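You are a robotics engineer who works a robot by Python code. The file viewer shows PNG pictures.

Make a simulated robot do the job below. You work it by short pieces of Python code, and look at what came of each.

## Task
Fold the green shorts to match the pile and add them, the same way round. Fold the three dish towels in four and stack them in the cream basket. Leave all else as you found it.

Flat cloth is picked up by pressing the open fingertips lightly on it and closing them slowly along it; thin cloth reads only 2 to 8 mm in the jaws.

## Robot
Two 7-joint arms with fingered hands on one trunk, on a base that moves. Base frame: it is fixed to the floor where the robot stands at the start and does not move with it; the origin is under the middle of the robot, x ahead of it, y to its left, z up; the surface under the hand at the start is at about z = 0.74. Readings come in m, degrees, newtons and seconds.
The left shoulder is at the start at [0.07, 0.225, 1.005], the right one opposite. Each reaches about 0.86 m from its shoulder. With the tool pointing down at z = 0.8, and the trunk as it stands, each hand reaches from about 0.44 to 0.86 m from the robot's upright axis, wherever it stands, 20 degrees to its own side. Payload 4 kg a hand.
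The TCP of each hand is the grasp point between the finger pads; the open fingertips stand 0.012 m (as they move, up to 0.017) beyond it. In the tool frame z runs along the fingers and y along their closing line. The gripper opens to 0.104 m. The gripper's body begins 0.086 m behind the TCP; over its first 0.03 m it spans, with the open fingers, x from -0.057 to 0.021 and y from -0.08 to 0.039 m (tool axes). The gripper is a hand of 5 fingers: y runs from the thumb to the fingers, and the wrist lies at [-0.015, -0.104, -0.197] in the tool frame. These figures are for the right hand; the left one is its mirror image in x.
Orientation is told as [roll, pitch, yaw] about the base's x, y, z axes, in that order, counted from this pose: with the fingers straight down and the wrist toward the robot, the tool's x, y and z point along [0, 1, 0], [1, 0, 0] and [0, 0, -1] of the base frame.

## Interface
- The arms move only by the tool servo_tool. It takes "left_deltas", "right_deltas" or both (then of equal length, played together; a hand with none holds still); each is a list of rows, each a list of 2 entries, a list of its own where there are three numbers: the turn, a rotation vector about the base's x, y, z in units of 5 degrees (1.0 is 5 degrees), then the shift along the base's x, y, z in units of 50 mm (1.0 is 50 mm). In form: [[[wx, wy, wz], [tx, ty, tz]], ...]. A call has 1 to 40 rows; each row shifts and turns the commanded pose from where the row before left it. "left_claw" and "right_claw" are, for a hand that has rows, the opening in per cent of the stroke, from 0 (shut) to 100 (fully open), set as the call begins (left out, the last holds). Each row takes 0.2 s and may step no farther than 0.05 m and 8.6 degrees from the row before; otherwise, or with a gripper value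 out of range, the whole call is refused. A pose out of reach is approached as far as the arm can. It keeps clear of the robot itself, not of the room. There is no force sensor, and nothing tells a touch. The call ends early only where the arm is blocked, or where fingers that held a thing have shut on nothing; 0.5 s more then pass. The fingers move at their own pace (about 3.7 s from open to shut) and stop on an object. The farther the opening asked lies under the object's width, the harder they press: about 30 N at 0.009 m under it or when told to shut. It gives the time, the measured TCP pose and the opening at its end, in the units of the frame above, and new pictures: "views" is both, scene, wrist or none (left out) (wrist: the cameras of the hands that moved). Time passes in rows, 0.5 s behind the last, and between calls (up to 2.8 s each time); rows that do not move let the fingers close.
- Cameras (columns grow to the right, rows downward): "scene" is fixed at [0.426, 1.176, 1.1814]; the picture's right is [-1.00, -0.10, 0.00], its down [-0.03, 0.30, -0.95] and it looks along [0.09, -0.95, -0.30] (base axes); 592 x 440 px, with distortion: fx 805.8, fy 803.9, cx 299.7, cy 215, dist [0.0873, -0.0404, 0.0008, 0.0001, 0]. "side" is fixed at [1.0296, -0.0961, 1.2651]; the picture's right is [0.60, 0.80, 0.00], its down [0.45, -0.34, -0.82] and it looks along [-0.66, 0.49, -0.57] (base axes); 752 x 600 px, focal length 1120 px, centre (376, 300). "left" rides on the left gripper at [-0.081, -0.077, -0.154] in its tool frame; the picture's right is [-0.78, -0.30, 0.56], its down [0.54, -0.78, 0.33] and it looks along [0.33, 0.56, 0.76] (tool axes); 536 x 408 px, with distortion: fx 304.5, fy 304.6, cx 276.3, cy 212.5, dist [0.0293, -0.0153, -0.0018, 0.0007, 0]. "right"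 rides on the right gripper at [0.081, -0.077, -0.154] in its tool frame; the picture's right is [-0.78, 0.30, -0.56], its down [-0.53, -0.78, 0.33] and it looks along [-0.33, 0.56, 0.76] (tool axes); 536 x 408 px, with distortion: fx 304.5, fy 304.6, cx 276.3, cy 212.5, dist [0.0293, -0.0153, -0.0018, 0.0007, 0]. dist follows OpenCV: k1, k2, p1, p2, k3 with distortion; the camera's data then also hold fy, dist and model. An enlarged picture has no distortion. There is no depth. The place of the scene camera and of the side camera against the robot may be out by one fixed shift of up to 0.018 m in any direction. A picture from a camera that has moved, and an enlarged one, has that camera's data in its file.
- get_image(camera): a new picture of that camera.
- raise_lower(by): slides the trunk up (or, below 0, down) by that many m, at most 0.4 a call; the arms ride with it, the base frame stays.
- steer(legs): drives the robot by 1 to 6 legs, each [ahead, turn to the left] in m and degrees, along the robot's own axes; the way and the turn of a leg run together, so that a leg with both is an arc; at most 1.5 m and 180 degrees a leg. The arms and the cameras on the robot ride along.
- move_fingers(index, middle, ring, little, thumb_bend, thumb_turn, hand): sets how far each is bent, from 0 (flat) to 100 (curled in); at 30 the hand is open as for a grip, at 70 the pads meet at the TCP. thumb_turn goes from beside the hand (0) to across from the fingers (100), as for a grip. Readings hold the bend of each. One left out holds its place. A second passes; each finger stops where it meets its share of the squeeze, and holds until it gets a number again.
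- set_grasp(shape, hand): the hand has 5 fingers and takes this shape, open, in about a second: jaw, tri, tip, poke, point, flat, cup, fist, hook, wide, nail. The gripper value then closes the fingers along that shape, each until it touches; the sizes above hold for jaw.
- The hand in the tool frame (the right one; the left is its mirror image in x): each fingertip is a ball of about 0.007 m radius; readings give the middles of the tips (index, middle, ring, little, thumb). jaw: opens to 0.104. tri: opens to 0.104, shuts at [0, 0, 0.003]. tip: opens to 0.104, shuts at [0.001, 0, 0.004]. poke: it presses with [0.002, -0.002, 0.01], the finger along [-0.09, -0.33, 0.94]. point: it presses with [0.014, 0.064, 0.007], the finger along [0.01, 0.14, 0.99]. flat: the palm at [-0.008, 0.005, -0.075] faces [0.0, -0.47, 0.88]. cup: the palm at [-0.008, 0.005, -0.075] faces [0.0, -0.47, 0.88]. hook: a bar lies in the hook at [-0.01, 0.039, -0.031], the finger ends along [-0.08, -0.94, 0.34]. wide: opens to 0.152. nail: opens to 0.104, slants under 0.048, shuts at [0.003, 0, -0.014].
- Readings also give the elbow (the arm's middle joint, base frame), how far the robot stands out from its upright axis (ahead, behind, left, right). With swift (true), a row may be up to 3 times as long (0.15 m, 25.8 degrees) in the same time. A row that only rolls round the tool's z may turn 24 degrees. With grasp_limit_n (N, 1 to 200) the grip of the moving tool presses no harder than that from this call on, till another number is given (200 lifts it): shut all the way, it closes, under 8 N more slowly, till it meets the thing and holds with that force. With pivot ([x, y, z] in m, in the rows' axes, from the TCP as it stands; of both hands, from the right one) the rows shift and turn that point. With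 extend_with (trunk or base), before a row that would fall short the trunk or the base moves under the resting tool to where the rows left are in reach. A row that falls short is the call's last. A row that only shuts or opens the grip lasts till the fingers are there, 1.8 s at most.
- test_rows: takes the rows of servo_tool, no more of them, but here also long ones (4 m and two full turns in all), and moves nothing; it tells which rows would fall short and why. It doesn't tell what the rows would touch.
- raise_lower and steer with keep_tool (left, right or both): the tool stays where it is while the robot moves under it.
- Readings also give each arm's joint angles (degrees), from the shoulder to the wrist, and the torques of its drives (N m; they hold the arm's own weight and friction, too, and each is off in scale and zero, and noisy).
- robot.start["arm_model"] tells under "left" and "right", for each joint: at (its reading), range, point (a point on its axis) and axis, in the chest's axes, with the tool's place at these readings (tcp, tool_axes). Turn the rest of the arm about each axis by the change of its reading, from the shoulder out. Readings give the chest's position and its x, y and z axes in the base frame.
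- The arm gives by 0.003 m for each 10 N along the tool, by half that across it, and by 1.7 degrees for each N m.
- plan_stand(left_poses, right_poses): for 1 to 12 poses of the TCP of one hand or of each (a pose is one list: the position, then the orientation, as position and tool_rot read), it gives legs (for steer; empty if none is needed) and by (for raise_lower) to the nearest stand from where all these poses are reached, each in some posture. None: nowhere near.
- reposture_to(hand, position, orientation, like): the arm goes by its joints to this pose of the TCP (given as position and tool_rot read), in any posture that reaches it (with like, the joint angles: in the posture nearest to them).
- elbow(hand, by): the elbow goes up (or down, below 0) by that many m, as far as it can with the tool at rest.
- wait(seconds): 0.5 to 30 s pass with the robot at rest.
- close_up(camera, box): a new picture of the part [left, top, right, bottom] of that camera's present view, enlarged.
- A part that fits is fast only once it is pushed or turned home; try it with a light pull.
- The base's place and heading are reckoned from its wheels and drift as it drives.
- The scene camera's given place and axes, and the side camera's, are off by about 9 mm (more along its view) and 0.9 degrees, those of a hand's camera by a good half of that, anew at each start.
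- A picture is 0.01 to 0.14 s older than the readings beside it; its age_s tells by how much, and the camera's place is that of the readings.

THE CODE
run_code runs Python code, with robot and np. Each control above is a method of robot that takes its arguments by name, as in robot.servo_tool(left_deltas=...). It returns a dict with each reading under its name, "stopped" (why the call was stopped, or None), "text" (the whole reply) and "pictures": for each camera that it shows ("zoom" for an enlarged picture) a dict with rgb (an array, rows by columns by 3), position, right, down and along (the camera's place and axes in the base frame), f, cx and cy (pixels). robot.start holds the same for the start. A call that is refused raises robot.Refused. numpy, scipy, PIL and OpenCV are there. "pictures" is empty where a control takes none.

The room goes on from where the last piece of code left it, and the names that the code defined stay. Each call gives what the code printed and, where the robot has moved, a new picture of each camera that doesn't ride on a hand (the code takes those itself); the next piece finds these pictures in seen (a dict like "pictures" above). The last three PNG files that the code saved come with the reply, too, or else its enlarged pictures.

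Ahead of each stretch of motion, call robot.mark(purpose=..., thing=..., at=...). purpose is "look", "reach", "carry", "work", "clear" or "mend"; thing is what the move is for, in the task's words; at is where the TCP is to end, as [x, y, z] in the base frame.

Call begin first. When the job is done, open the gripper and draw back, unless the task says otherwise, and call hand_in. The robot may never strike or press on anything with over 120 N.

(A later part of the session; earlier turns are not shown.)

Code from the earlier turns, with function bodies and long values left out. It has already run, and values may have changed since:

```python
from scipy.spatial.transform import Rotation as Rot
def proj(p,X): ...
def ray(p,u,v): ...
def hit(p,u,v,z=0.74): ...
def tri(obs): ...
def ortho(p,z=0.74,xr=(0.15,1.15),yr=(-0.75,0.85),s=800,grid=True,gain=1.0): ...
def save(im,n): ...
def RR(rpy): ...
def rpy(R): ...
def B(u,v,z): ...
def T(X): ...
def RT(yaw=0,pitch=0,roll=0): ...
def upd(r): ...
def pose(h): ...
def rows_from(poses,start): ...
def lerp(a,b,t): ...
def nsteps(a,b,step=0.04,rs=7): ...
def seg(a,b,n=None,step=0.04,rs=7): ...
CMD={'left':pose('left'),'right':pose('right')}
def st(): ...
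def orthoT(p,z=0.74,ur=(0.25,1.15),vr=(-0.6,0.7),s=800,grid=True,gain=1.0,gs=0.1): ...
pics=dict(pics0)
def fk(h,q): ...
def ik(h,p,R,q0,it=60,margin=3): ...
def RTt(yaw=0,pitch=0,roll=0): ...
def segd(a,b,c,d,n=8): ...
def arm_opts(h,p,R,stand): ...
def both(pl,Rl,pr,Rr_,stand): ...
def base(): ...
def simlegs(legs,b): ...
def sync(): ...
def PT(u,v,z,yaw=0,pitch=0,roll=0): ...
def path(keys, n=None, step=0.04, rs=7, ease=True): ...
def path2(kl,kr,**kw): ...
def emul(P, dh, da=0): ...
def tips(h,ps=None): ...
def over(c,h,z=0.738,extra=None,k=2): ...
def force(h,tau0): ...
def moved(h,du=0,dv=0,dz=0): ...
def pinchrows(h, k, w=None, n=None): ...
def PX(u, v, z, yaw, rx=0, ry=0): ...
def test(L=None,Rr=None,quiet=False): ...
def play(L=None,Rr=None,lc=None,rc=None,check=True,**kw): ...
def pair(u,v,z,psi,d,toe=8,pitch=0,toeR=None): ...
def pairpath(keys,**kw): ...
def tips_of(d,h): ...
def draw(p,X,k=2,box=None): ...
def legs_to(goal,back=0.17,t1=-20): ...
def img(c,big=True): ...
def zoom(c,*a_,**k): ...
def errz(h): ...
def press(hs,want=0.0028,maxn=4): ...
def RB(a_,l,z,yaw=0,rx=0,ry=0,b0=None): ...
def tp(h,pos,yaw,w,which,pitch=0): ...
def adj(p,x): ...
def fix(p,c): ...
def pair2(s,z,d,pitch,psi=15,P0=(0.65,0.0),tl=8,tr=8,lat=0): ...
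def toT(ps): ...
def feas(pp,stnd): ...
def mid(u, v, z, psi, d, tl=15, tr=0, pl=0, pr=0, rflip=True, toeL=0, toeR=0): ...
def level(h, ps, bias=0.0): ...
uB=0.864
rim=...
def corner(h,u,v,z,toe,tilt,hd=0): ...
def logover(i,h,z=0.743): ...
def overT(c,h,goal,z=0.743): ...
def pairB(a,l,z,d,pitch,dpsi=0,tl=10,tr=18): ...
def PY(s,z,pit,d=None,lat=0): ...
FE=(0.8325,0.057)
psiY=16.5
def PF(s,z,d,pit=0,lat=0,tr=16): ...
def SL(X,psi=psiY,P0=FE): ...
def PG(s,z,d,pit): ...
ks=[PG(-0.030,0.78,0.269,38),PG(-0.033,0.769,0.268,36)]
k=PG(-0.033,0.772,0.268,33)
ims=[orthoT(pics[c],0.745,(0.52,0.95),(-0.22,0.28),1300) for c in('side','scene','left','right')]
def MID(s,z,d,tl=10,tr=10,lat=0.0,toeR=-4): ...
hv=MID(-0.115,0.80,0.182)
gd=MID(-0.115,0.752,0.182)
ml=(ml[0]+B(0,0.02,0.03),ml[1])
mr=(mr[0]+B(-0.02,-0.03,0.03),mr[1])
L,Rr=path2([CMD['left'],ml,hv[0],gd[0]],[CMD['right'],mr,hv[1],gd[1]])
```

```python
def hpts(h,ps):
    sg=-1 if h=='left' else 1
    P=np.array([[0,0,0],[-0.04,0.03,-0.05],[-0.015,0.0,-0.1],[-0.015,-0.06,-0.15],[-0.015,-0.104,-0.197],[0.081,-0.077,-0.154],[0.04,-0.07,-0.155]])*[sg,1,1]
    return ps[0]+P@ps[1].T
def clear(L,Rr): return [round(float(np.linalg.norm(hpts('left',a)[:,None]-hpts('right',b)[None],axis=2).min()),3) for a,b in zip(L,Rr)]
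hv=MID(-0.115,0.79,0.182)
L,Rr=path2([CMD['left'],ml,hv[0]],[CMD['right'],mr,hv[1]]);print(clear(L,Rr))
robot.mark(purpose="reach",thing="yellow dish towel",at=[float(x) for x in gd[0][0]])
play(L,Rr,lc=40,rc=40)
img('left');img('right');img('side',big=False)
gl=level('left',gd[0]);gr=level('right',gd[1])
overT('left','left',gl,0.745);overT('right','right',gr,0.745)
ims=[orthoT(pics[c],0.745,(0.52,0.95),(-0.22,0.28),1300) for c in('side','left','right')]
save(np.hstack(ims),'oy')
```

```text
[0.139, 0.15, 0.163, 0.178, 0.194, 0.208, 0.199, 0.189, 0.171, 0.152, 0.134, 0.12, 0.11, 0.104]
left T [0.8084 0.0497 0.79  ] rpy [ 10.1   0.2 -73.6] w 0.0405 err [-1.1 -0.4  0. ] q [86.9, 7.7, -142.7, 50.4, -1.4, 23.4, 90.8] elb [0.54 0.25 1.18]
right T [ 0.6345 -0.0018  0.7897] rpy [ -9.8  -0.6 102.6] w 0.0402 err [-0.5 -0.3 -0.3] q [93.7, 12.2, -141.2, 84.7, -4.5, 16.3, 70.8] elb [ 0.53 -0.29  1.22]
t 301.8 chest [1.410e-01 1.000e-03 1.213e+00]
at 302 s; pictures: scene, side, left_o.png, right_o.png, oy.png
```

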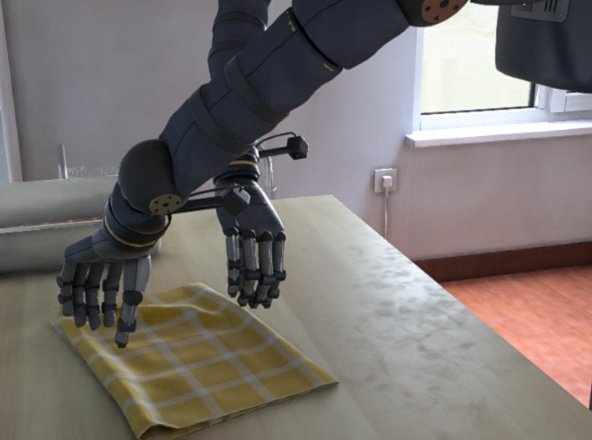

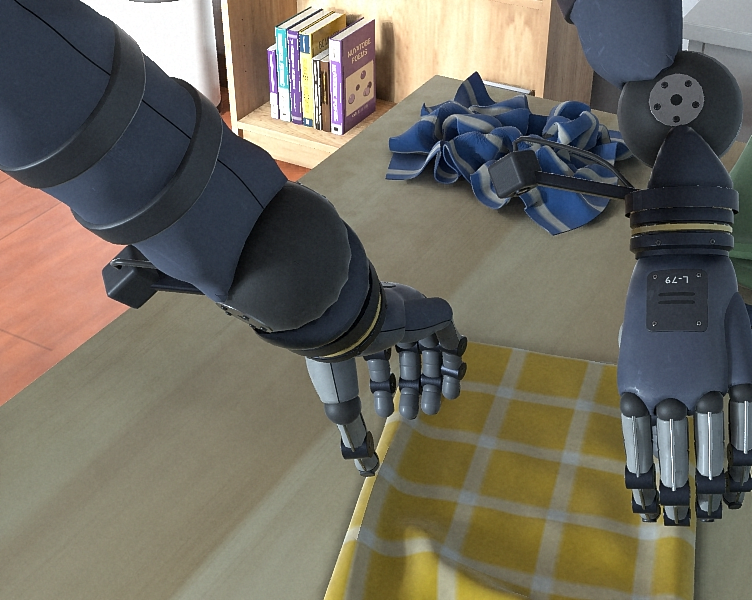

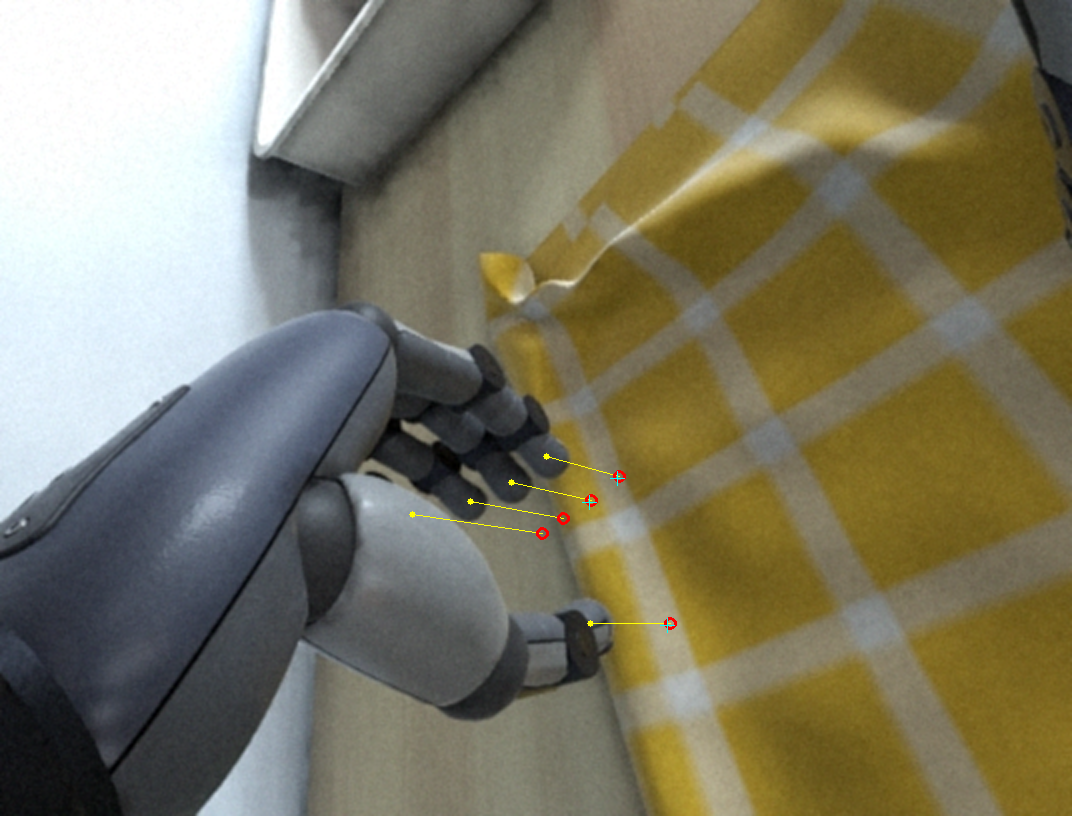

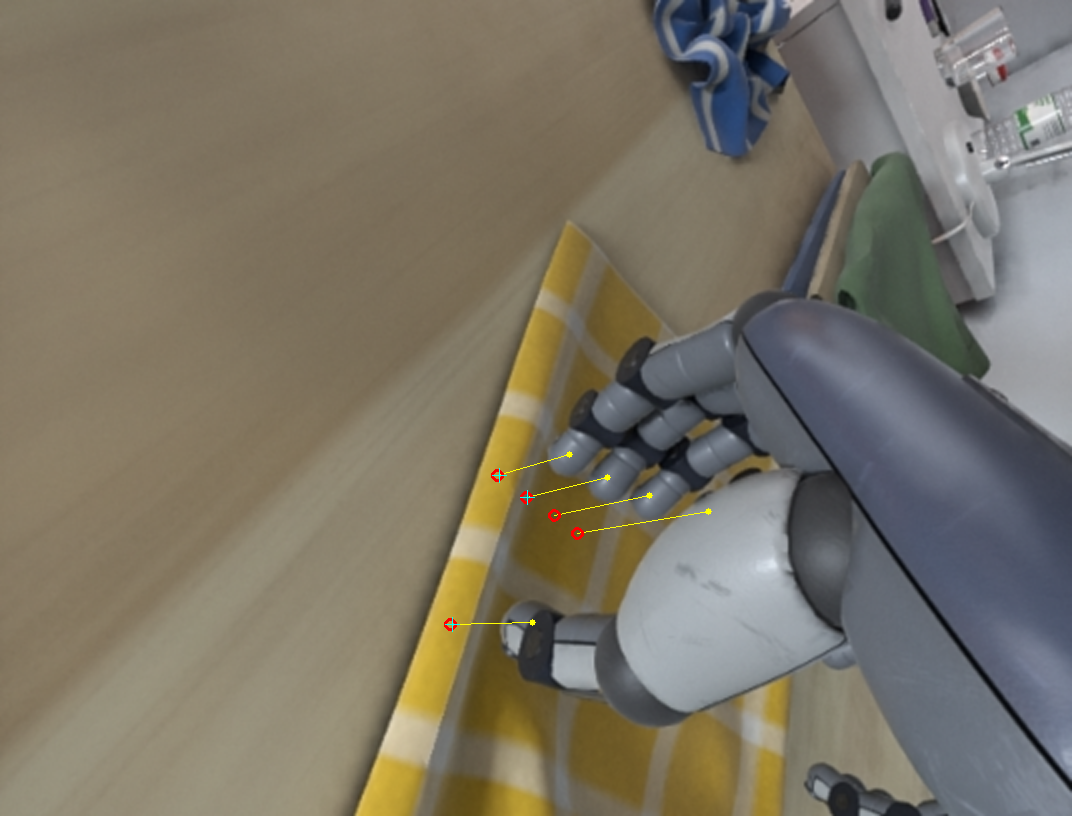

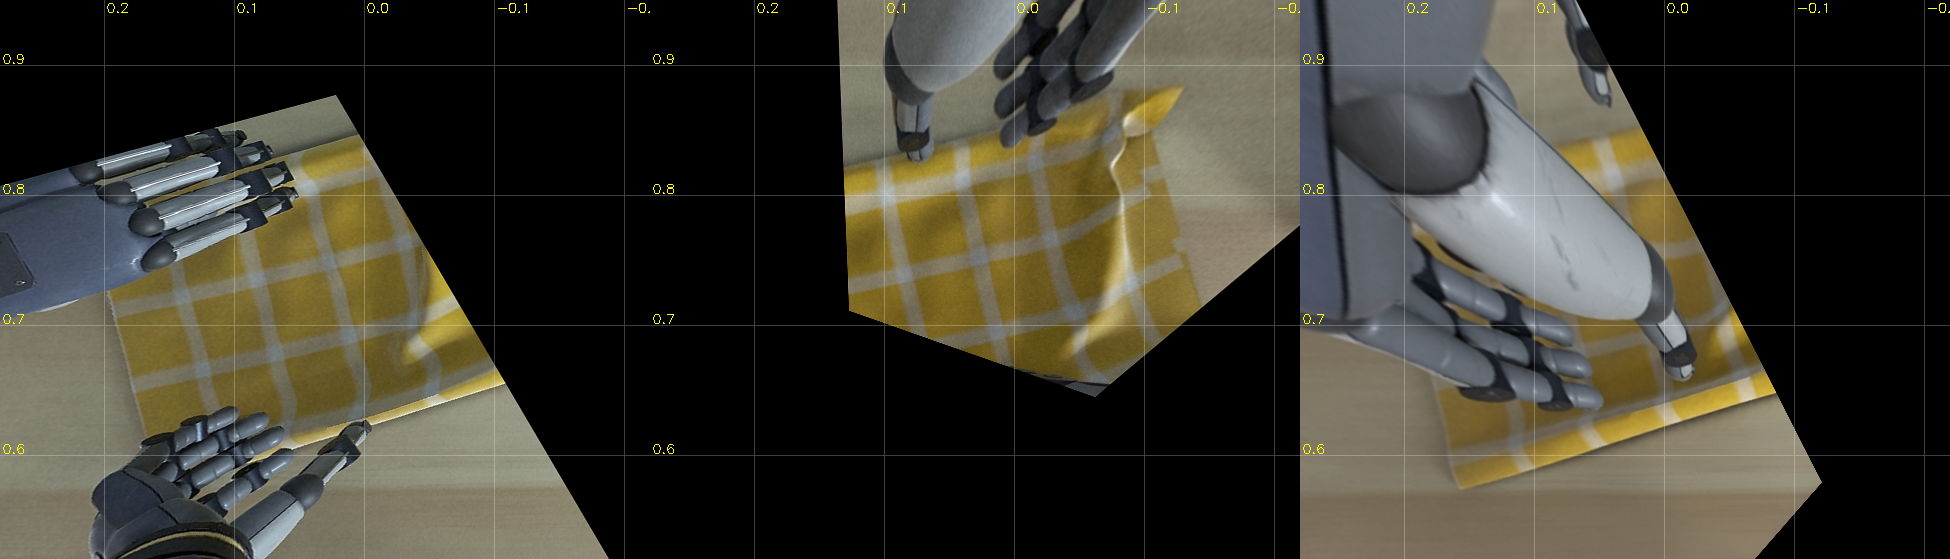

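```python
gd=MID(-0.114,0.7525,0.177)
gl=level('left',gd[0]);gr=level('right',gd[1])
L,Rr=path2([CMD['left'],gl],[CMD['right'],gr],step=0.012);play(L,Rr);press(['left','right'])
print([T(t).round(4)[2] for t in tips('left')],[T(t).round(4)[2] for t in tips('right')])
play([CMD['left']]*9,[CMD['right']]*9,lc=0,rc=0,check=False)
img('left');img('right');zoom('scene',[0,220,360,440],'z3');
```

```text
left T [0.808  0.0494 0.755 ] rpy [ 10.1  -1.4 -73.4] w 0.0408 err [-0.1 -0.4  2.5] q [78.3, 8.2, -134.1, 42.5, -9.4, 25.2, 90.3] elb [0.53 0.26 1.13]
right T [ 0.6374 -0.0011  0.7541] rpy [-10.   -2.3 102.7] w 0.0408 err [-0.9 -0.6  1.6] q [86.0, 13.0, -138.2, 77.9, -5.5, 18.3, 66.7] elb [ 0.53 -0.29  1.18]
t 303.2 chest [0.14  0.002 1.214]
left T [0.8079 0.0493 0.7552] rpy [ 10.1  -1.6 -73.4] w 0.0405 err [-0.2 -0.5  2.7] q [78.2, 8.3, -133.9, 42.5, -9.4, 25.2, 90.1] elb [0.53 0.26 1.13]
right T [ 0.6382 -0.0013  0.754 ] rpy [-10.   -2.2 102.7] w 0.0421 err [-0.2 -0.8  2.7] q [86.1, 12.9, -138.2, 77.8, -5.5, 18.3, 66.7] elb [ 0.53 -0.29  1.18]
t 303.8 chest [0.14  0.002 1.214]
[np.float64(0.7507), np.float64(0.754), np.float64(0.7597), np.float64(0.7751), np.float64(0.7516)] [np.float64(0.7493), np.float64(0.7528), np.float64(0.7594), np.float64(0.7739), np.float64(0.7502)]
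left T [0.8081 0.0489 0.7559] rpy [ 10.1  -1.5 -73.4] w 0.0 err [ 0.1 -0.9  3.4] q [78.4, 8.2, -134.1, 42.6, -9.4, 25.1, 90.3] elb [0.53 0.26 1.13]
right T [ 6.379e-01 -7.000e-04  7.536e-01] rpy [-10.1  -2.6 102.8] w 0.0 err [-0.4 -0.2  2.3] q [85.7, 13.1, -137.8, 77.6, -5.5, 18.5, 66.3] elb [ 0.53 -0.29  1.18]
t 307.9 chest [1.400e-01 1.000e-03 1.214e+00]
at 308 s; pictures: scene, side, left.png, right.png, z3.png
```

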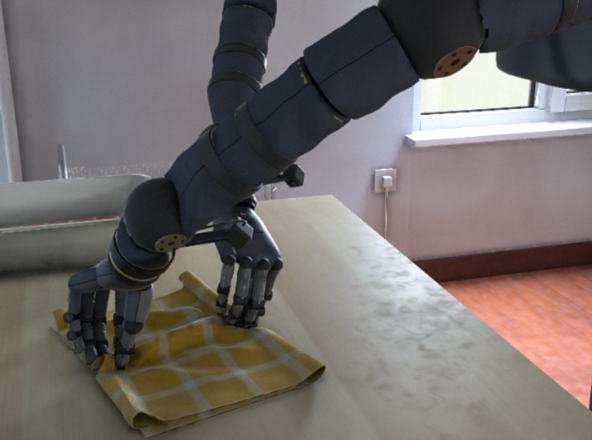

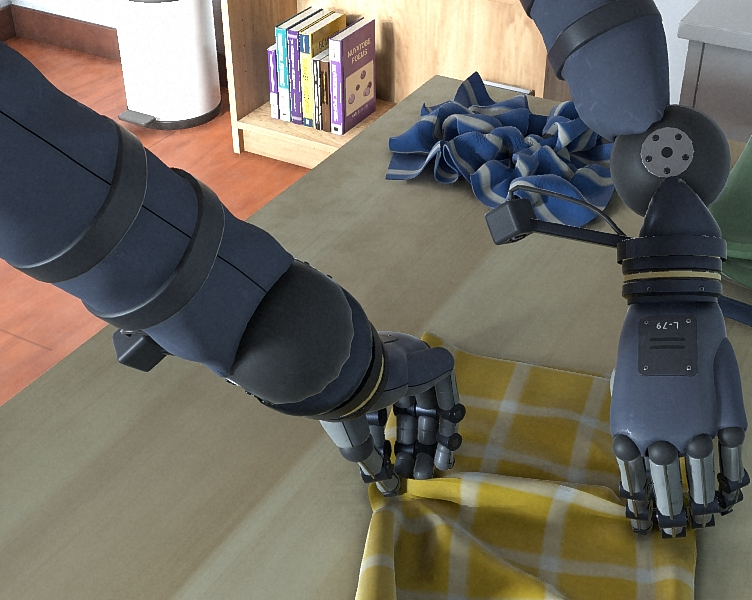

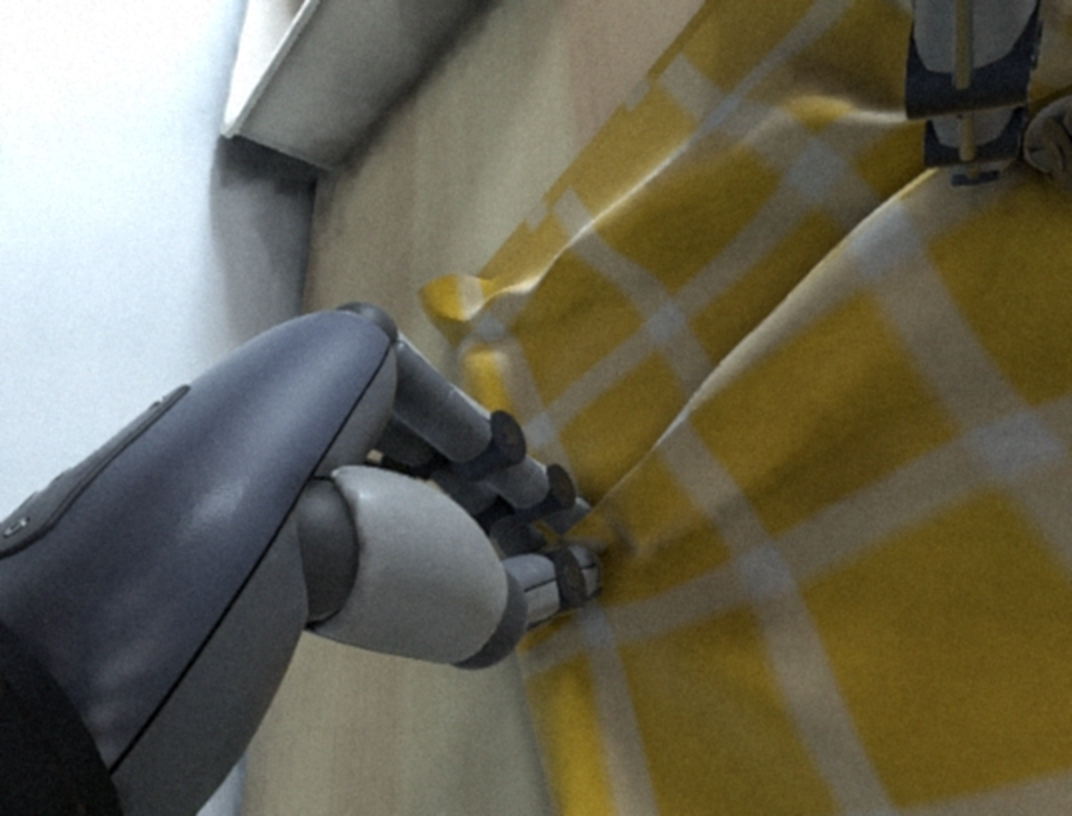

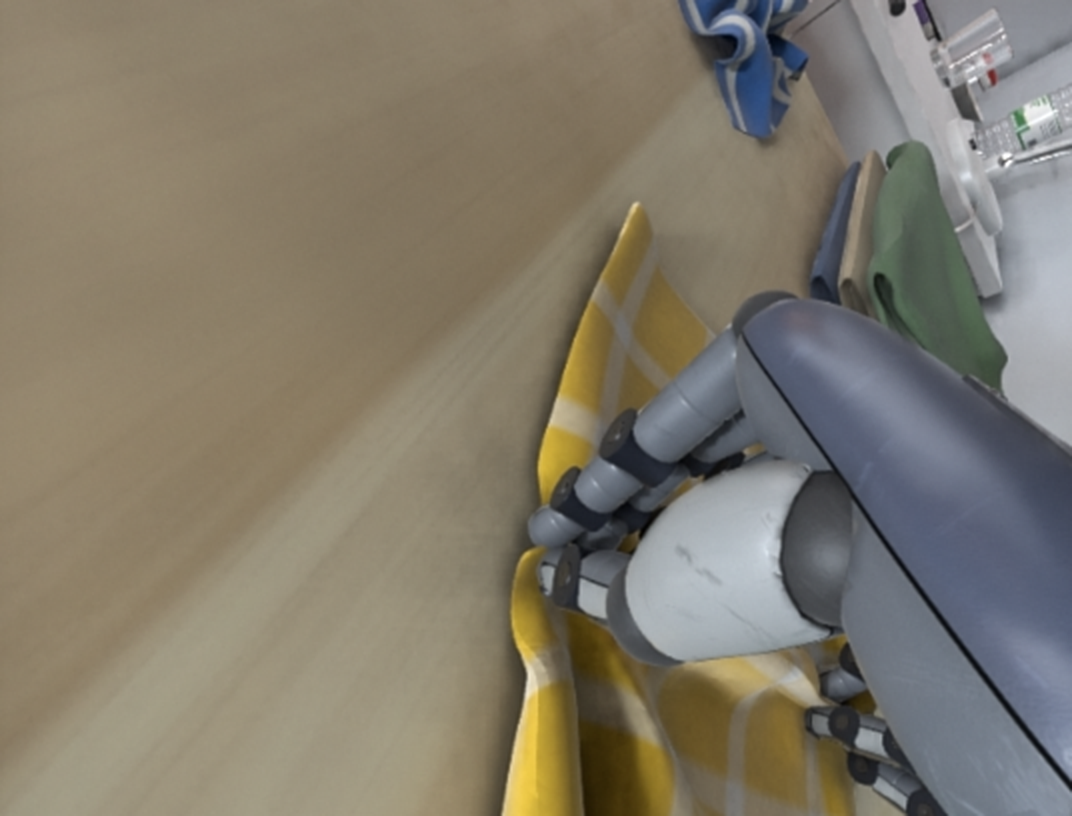

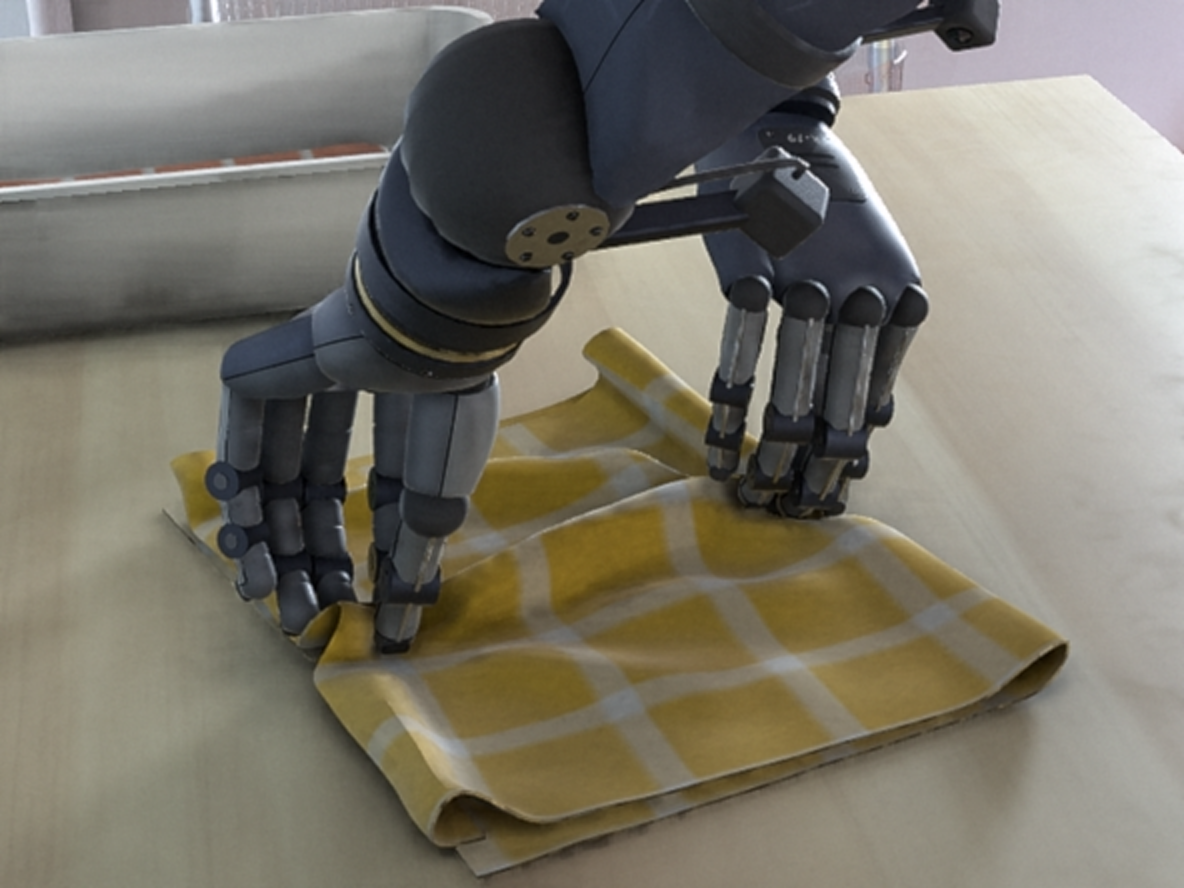

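```python
robot.mark(purpose="carry",thing="yellow dish towel",at=[float(x) for x in MID(-0.114,0.83,0.178)[0][0]])
L,Rr=pairpath([MID(-0.114,0.83,0.179,12,12)],step=0.018);play(L,Rr)
img('left');img('right');zoom('scene',[0,180,360,440],'z3');
```

```text
left T [0.8089 0.0505 0.8293] rpy [ 11.8   0.1 -73.4] w 0.0 err [-0.1  0.5 -0.7] q [90.8, 12.4, -135.7, 58.3, -21.6, 21.3, 105.9] elb [0.54 0.28 1.2 ]
right T [ 0.637  -0.001   0.8293] rpy [-11.8  -0.7 102.4] w 0.0 err [-0.4 -0.2 -0.7] q [99.6, 13.6, -141.5, 90.2, -3.8, 14.5, 71.9] elb [ 0.53 -0.29  1.25]
t 309.5 chest [0.141 0.002 1.214]
at 310 s; pictures: scene, side, left.png, right.png, z3.png
```

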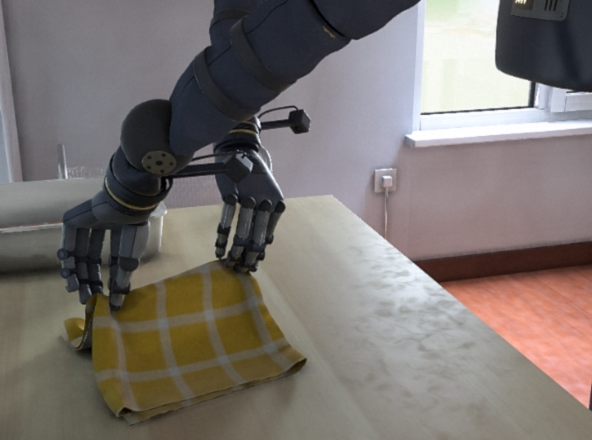

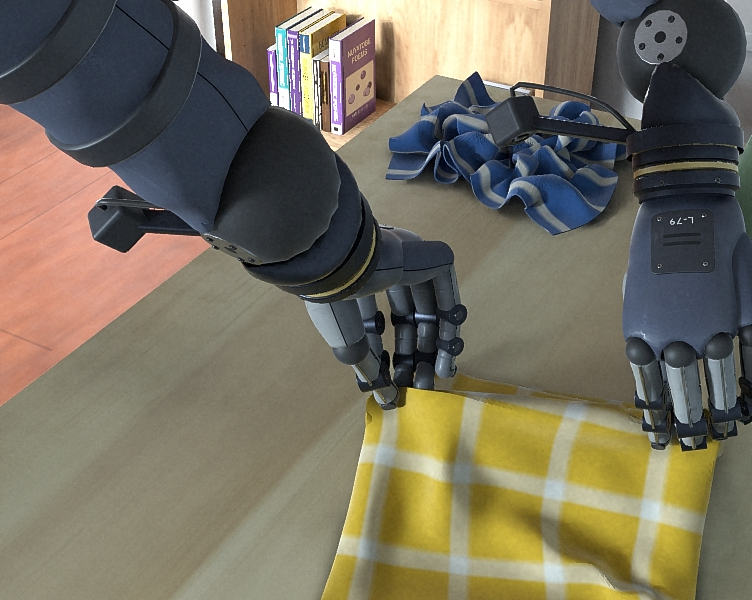

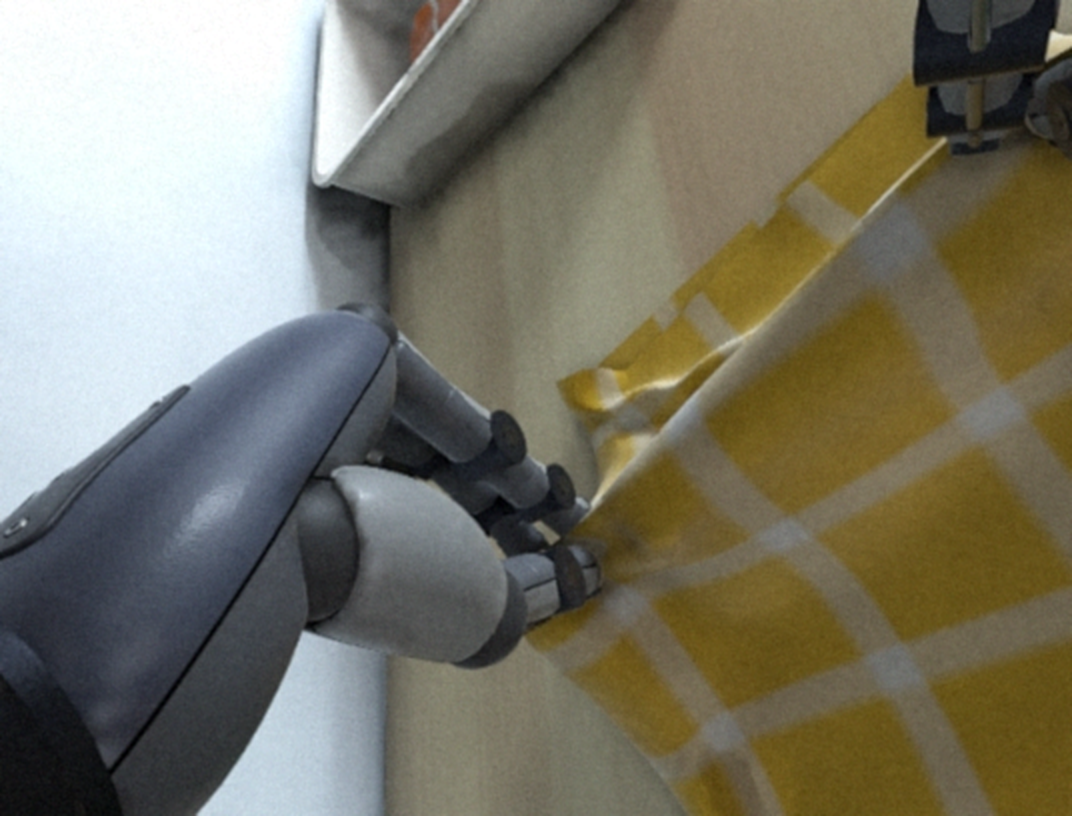

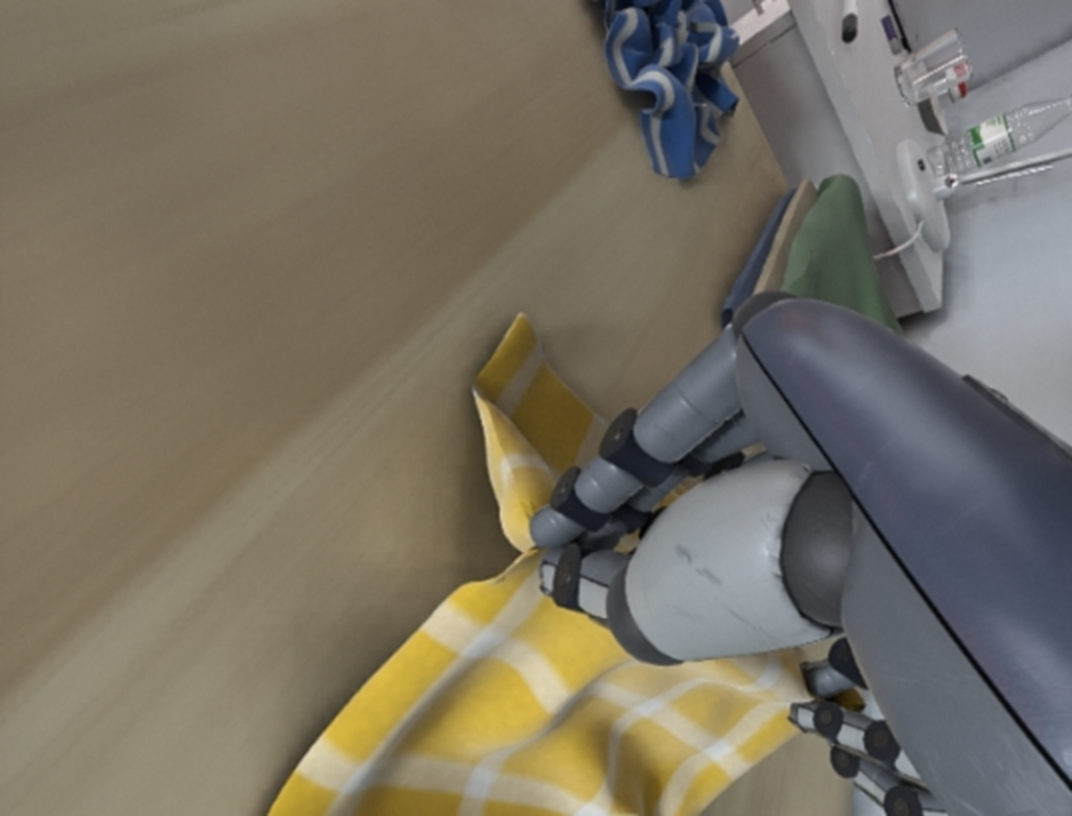

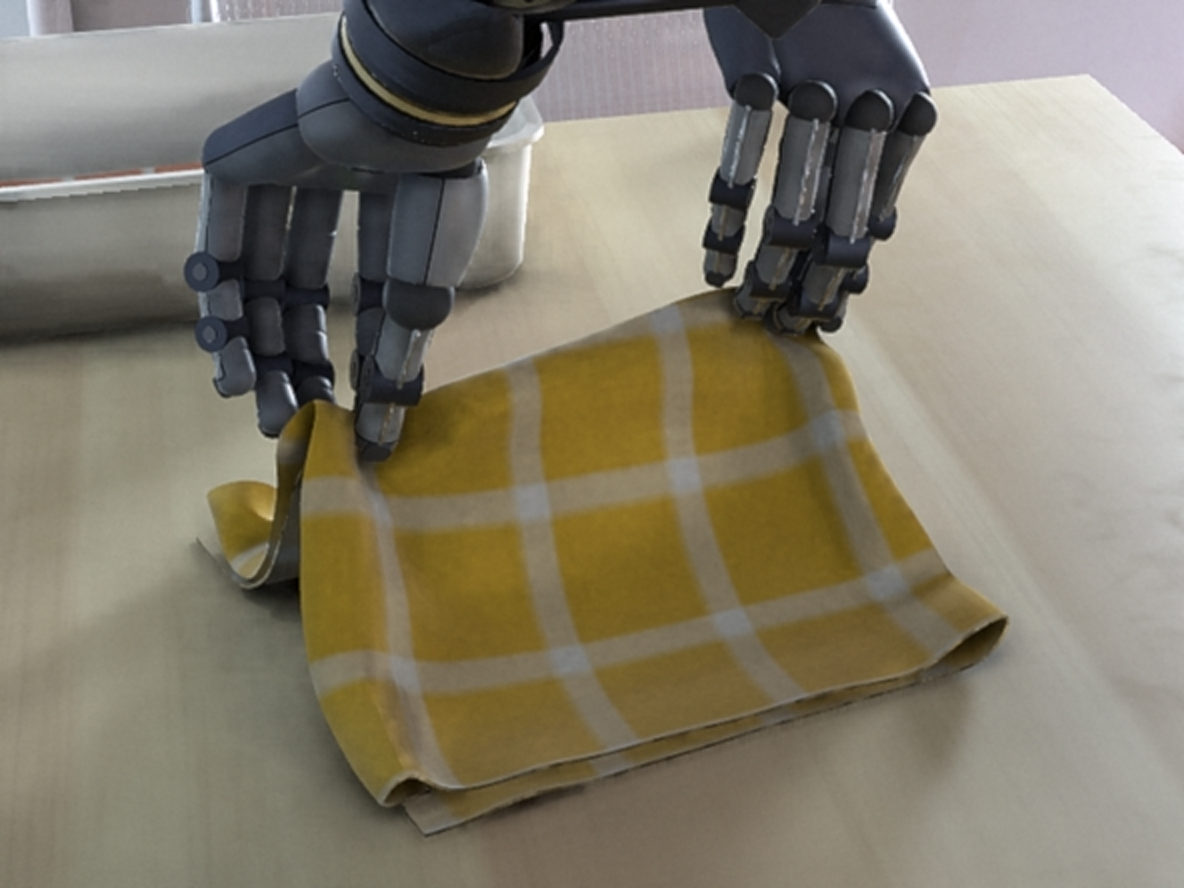

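```python
def asif(pp,bf):
    b0=base();Rz=Rot.from_euler('z',b0[2]-bf[2],degrees=True).as_matrix()
    return [(Rz@(p-B(bf[0],bf[1],0))+B(b0[0],b0[1],0),Rz@R) for p,R in pp]
bf=(0.297,-0.135,-41.3);dB=0.18
def kB(v,z,u=None): return mid(u or uB,v,z,0,dB,14,14)
up=asif(mid(0.845,-0.385,1.02,-8,dB,14,14),bf)
print(T(up[0][0]),T(up[1][0]))
drape=[kB(-0.43,0.99),kB(-0.475,0.955),kB(-0.505,0.94),kB(-0.495,0.922),kB(-0.405,0.856),kB(-0.324,0.78),kB(-0.325,0.87)]
k1=MID(-0.114,0.93,0.18,13,13,lat=0.02)
L,Rr=pairpath([k1,up]+[asif(k,bf) for k in drape],step=0.03);print(len(L));test(L,Rr)
```

```text
[0.7964502  0.21627207 1.02      ] [0.64463974 0.11955814 1.02      ]
29
every row is in reach
at 310 s; pictures: scene, side
```

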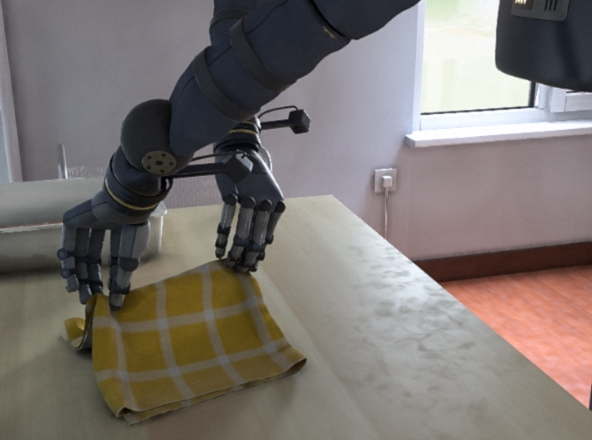

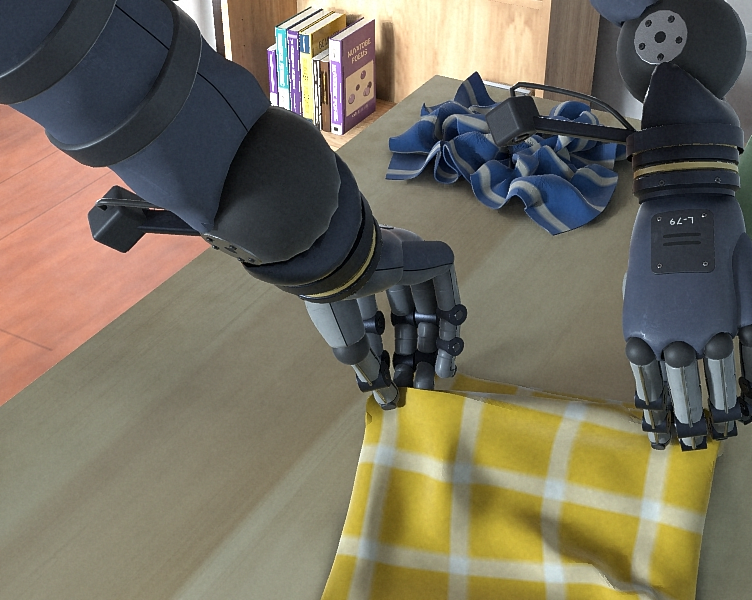

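```python
up=asif(mid(0.84,-0.415,1.02,-12,dB,14,14),bf)
robot.mark(purpose="carry",thing="yellow dish towel",at=[float(x) for x in up[0][0]])
L,Rr=pairpath([k1,up],step=0.028);play(L,Rr)
legs=[[0.02,-44.5],[0.188,4]];print(simlegs(legs,base()))
img('side');img('scene');img('right');
```

```text
left T [0.8154 0.1846 1.0195] rpy [ 13.9  -0.1 -61.7] w 0.0 err [ 0.1 -0.2 -0.5] q [113.0, 35.5, -129.6, 77.6, -50.6, 32.6, 136.1] elb [0.48 0.4  1.31]
right T [0.6574 0.0987 1.0195] rpy [-13.9  -0.2 118.3] w 0.0 err [ 0.3 -0.2 -0.5] q [111.6, 7.0, -122.2, 79.9, -23.5, 42.0, 94.2] elb [ 0.52 -0.25  1.33]
t 312.5 chest [1.420e-01 1.000e-03 1.214e+00]
[  0.29621818  -0.13442395 -41.3       ]
at 314 s; pictures: scene, side, side.png, scene.png, right.png
```

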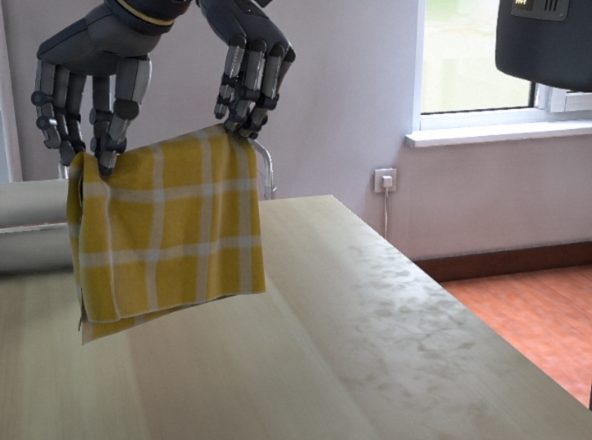

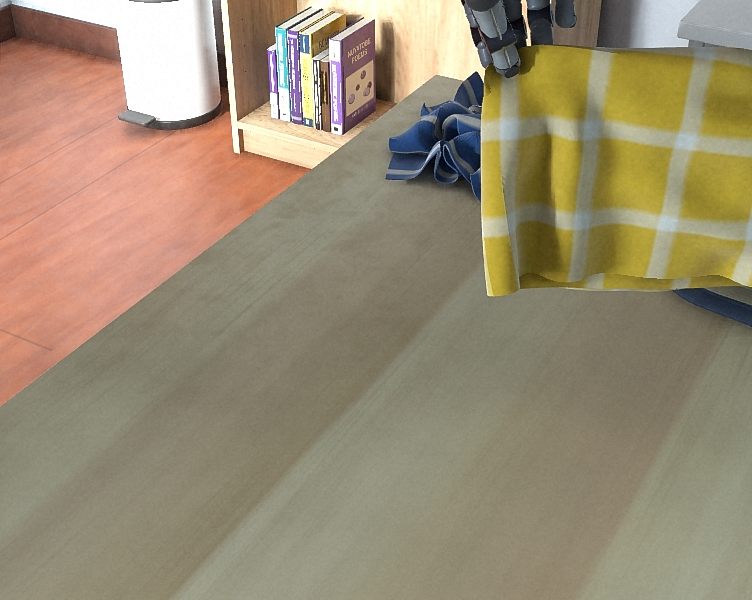

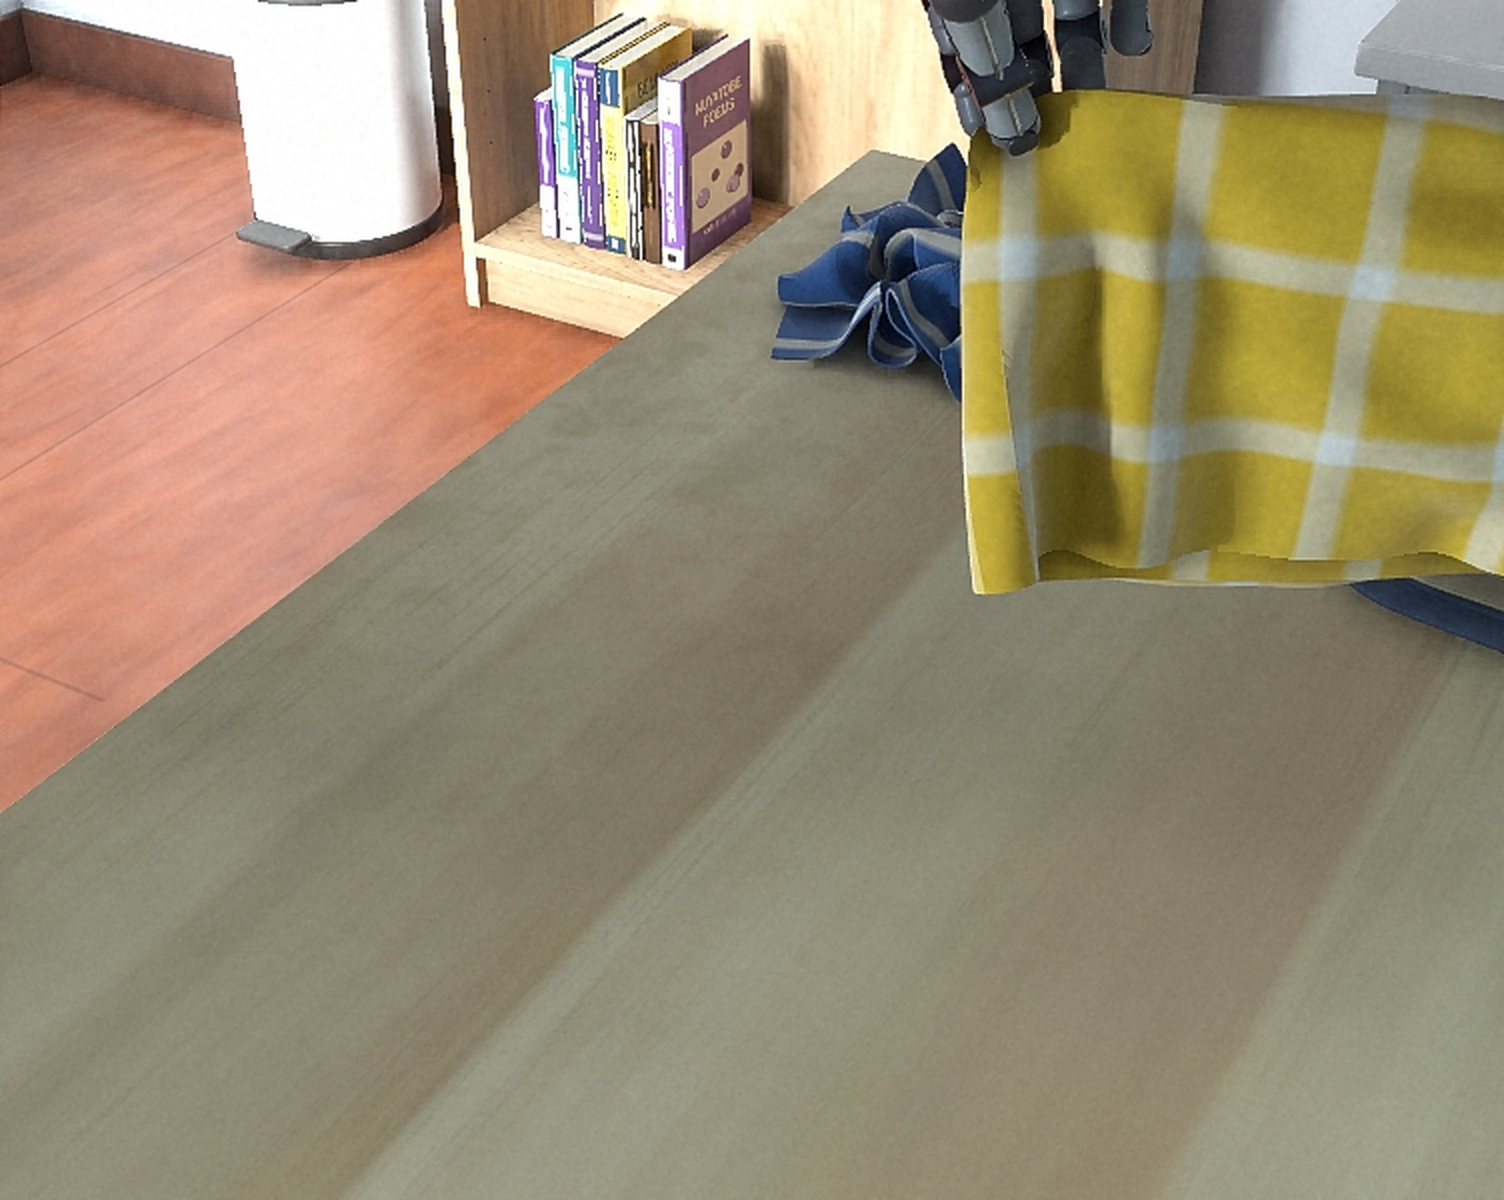

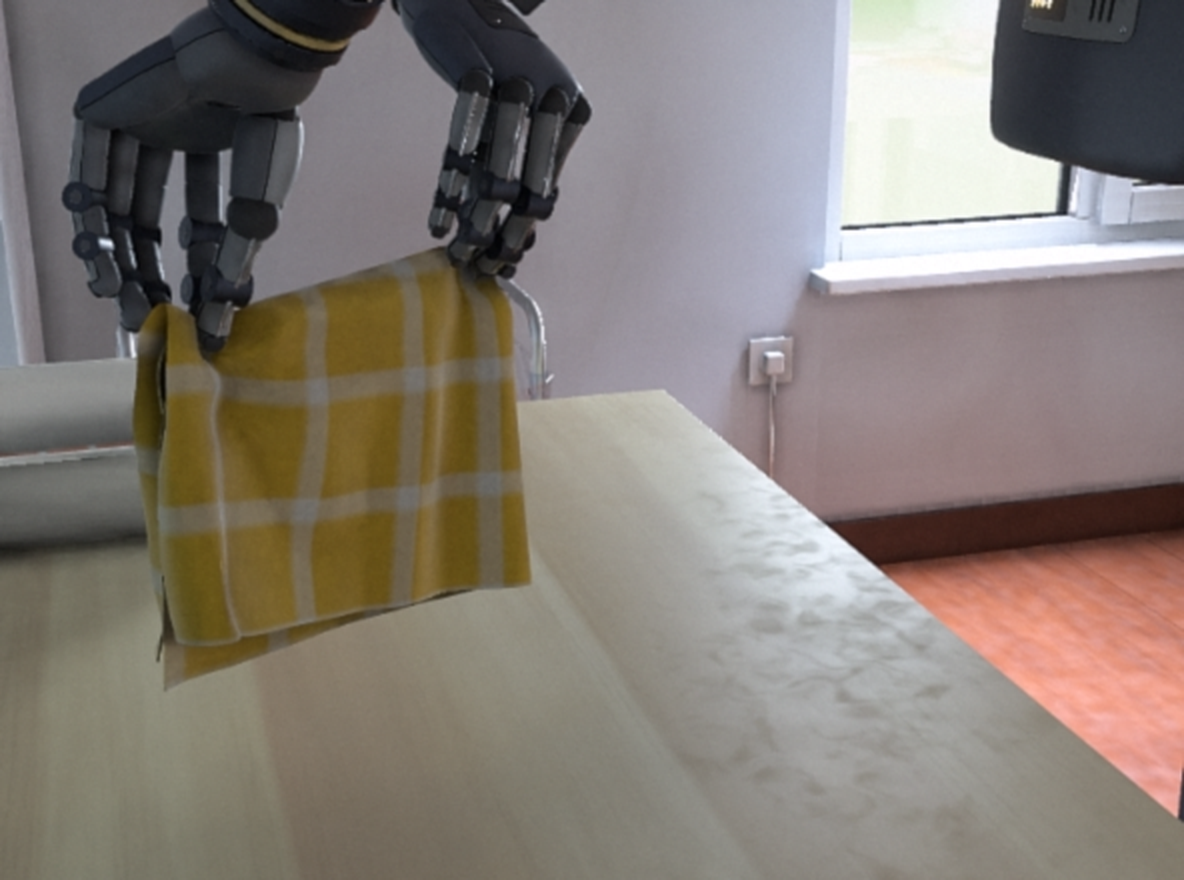

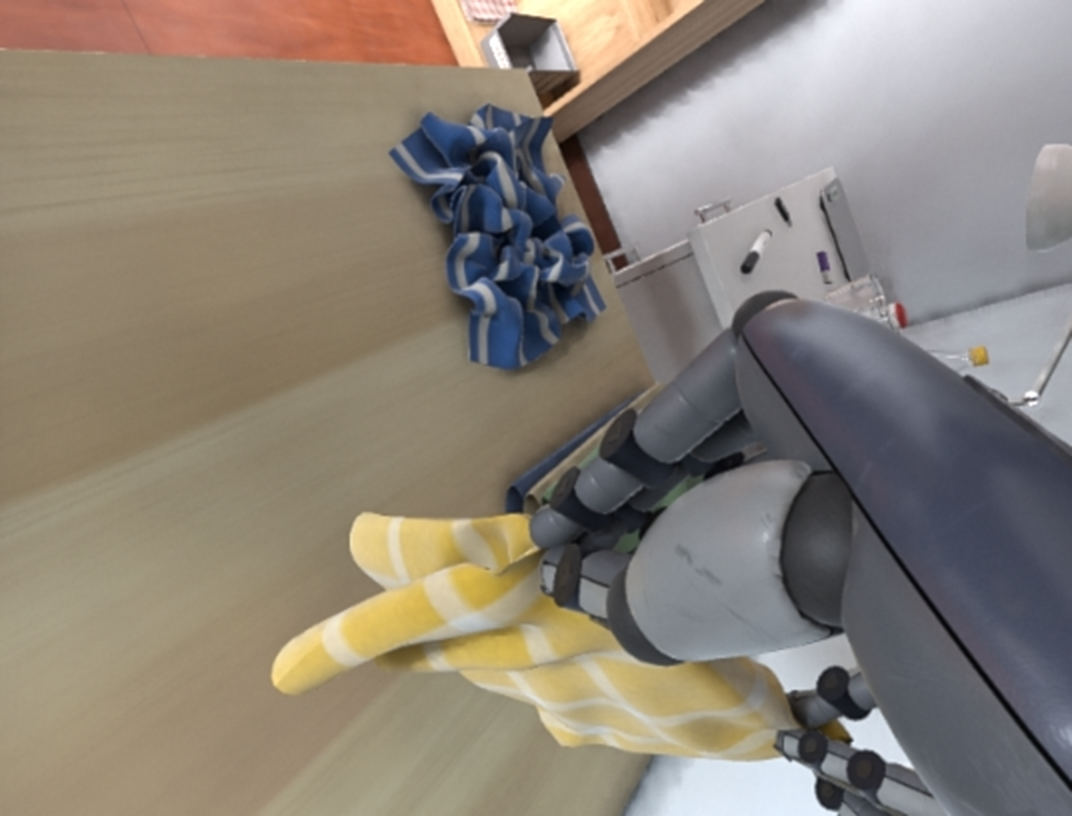

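```python
robot.mark(purpose="carry",thing="yellow dish towel",at=[float(x) for x in B(0.93,-0.43,1.02)])
r=upd(robot.steer(legs=legs));print(r['stopped']);sync();st();print(base())
img('left');img('right');
over('left','left',extra=rim);over('right','right',extra=rim)
```

```text
None
left T [ 0.9307 -0.4249  1.0194] rpy [ 1.390e+01 -1.000e-01 -1.017e+02] w 0.0 err [0. 0. 0.] q [113.0, 35.5, -129.7, 77.7, -50.6, 32.6, 136.1] elb [ 0.81 -0.04  1.31]
right T [ 0.7543 -0.3895  1.0195] rpy [-13.9  -0.1  78.3] w 0.0 err [0. 0. 0.] q [111.6, 7.1, -122.3, 80.0, -23.5, 41.9, 94.1] elb [ 0.42 -0.57  1.33]
t 318.0 chest [ 0.297 -0.132  1.214]
(np.float64(0.2989613175286992), np.float64(-0.13195177384750947), -40.8)
at 319 s; pictures: scene, side, right.png, left_o.png, right_o.png
```

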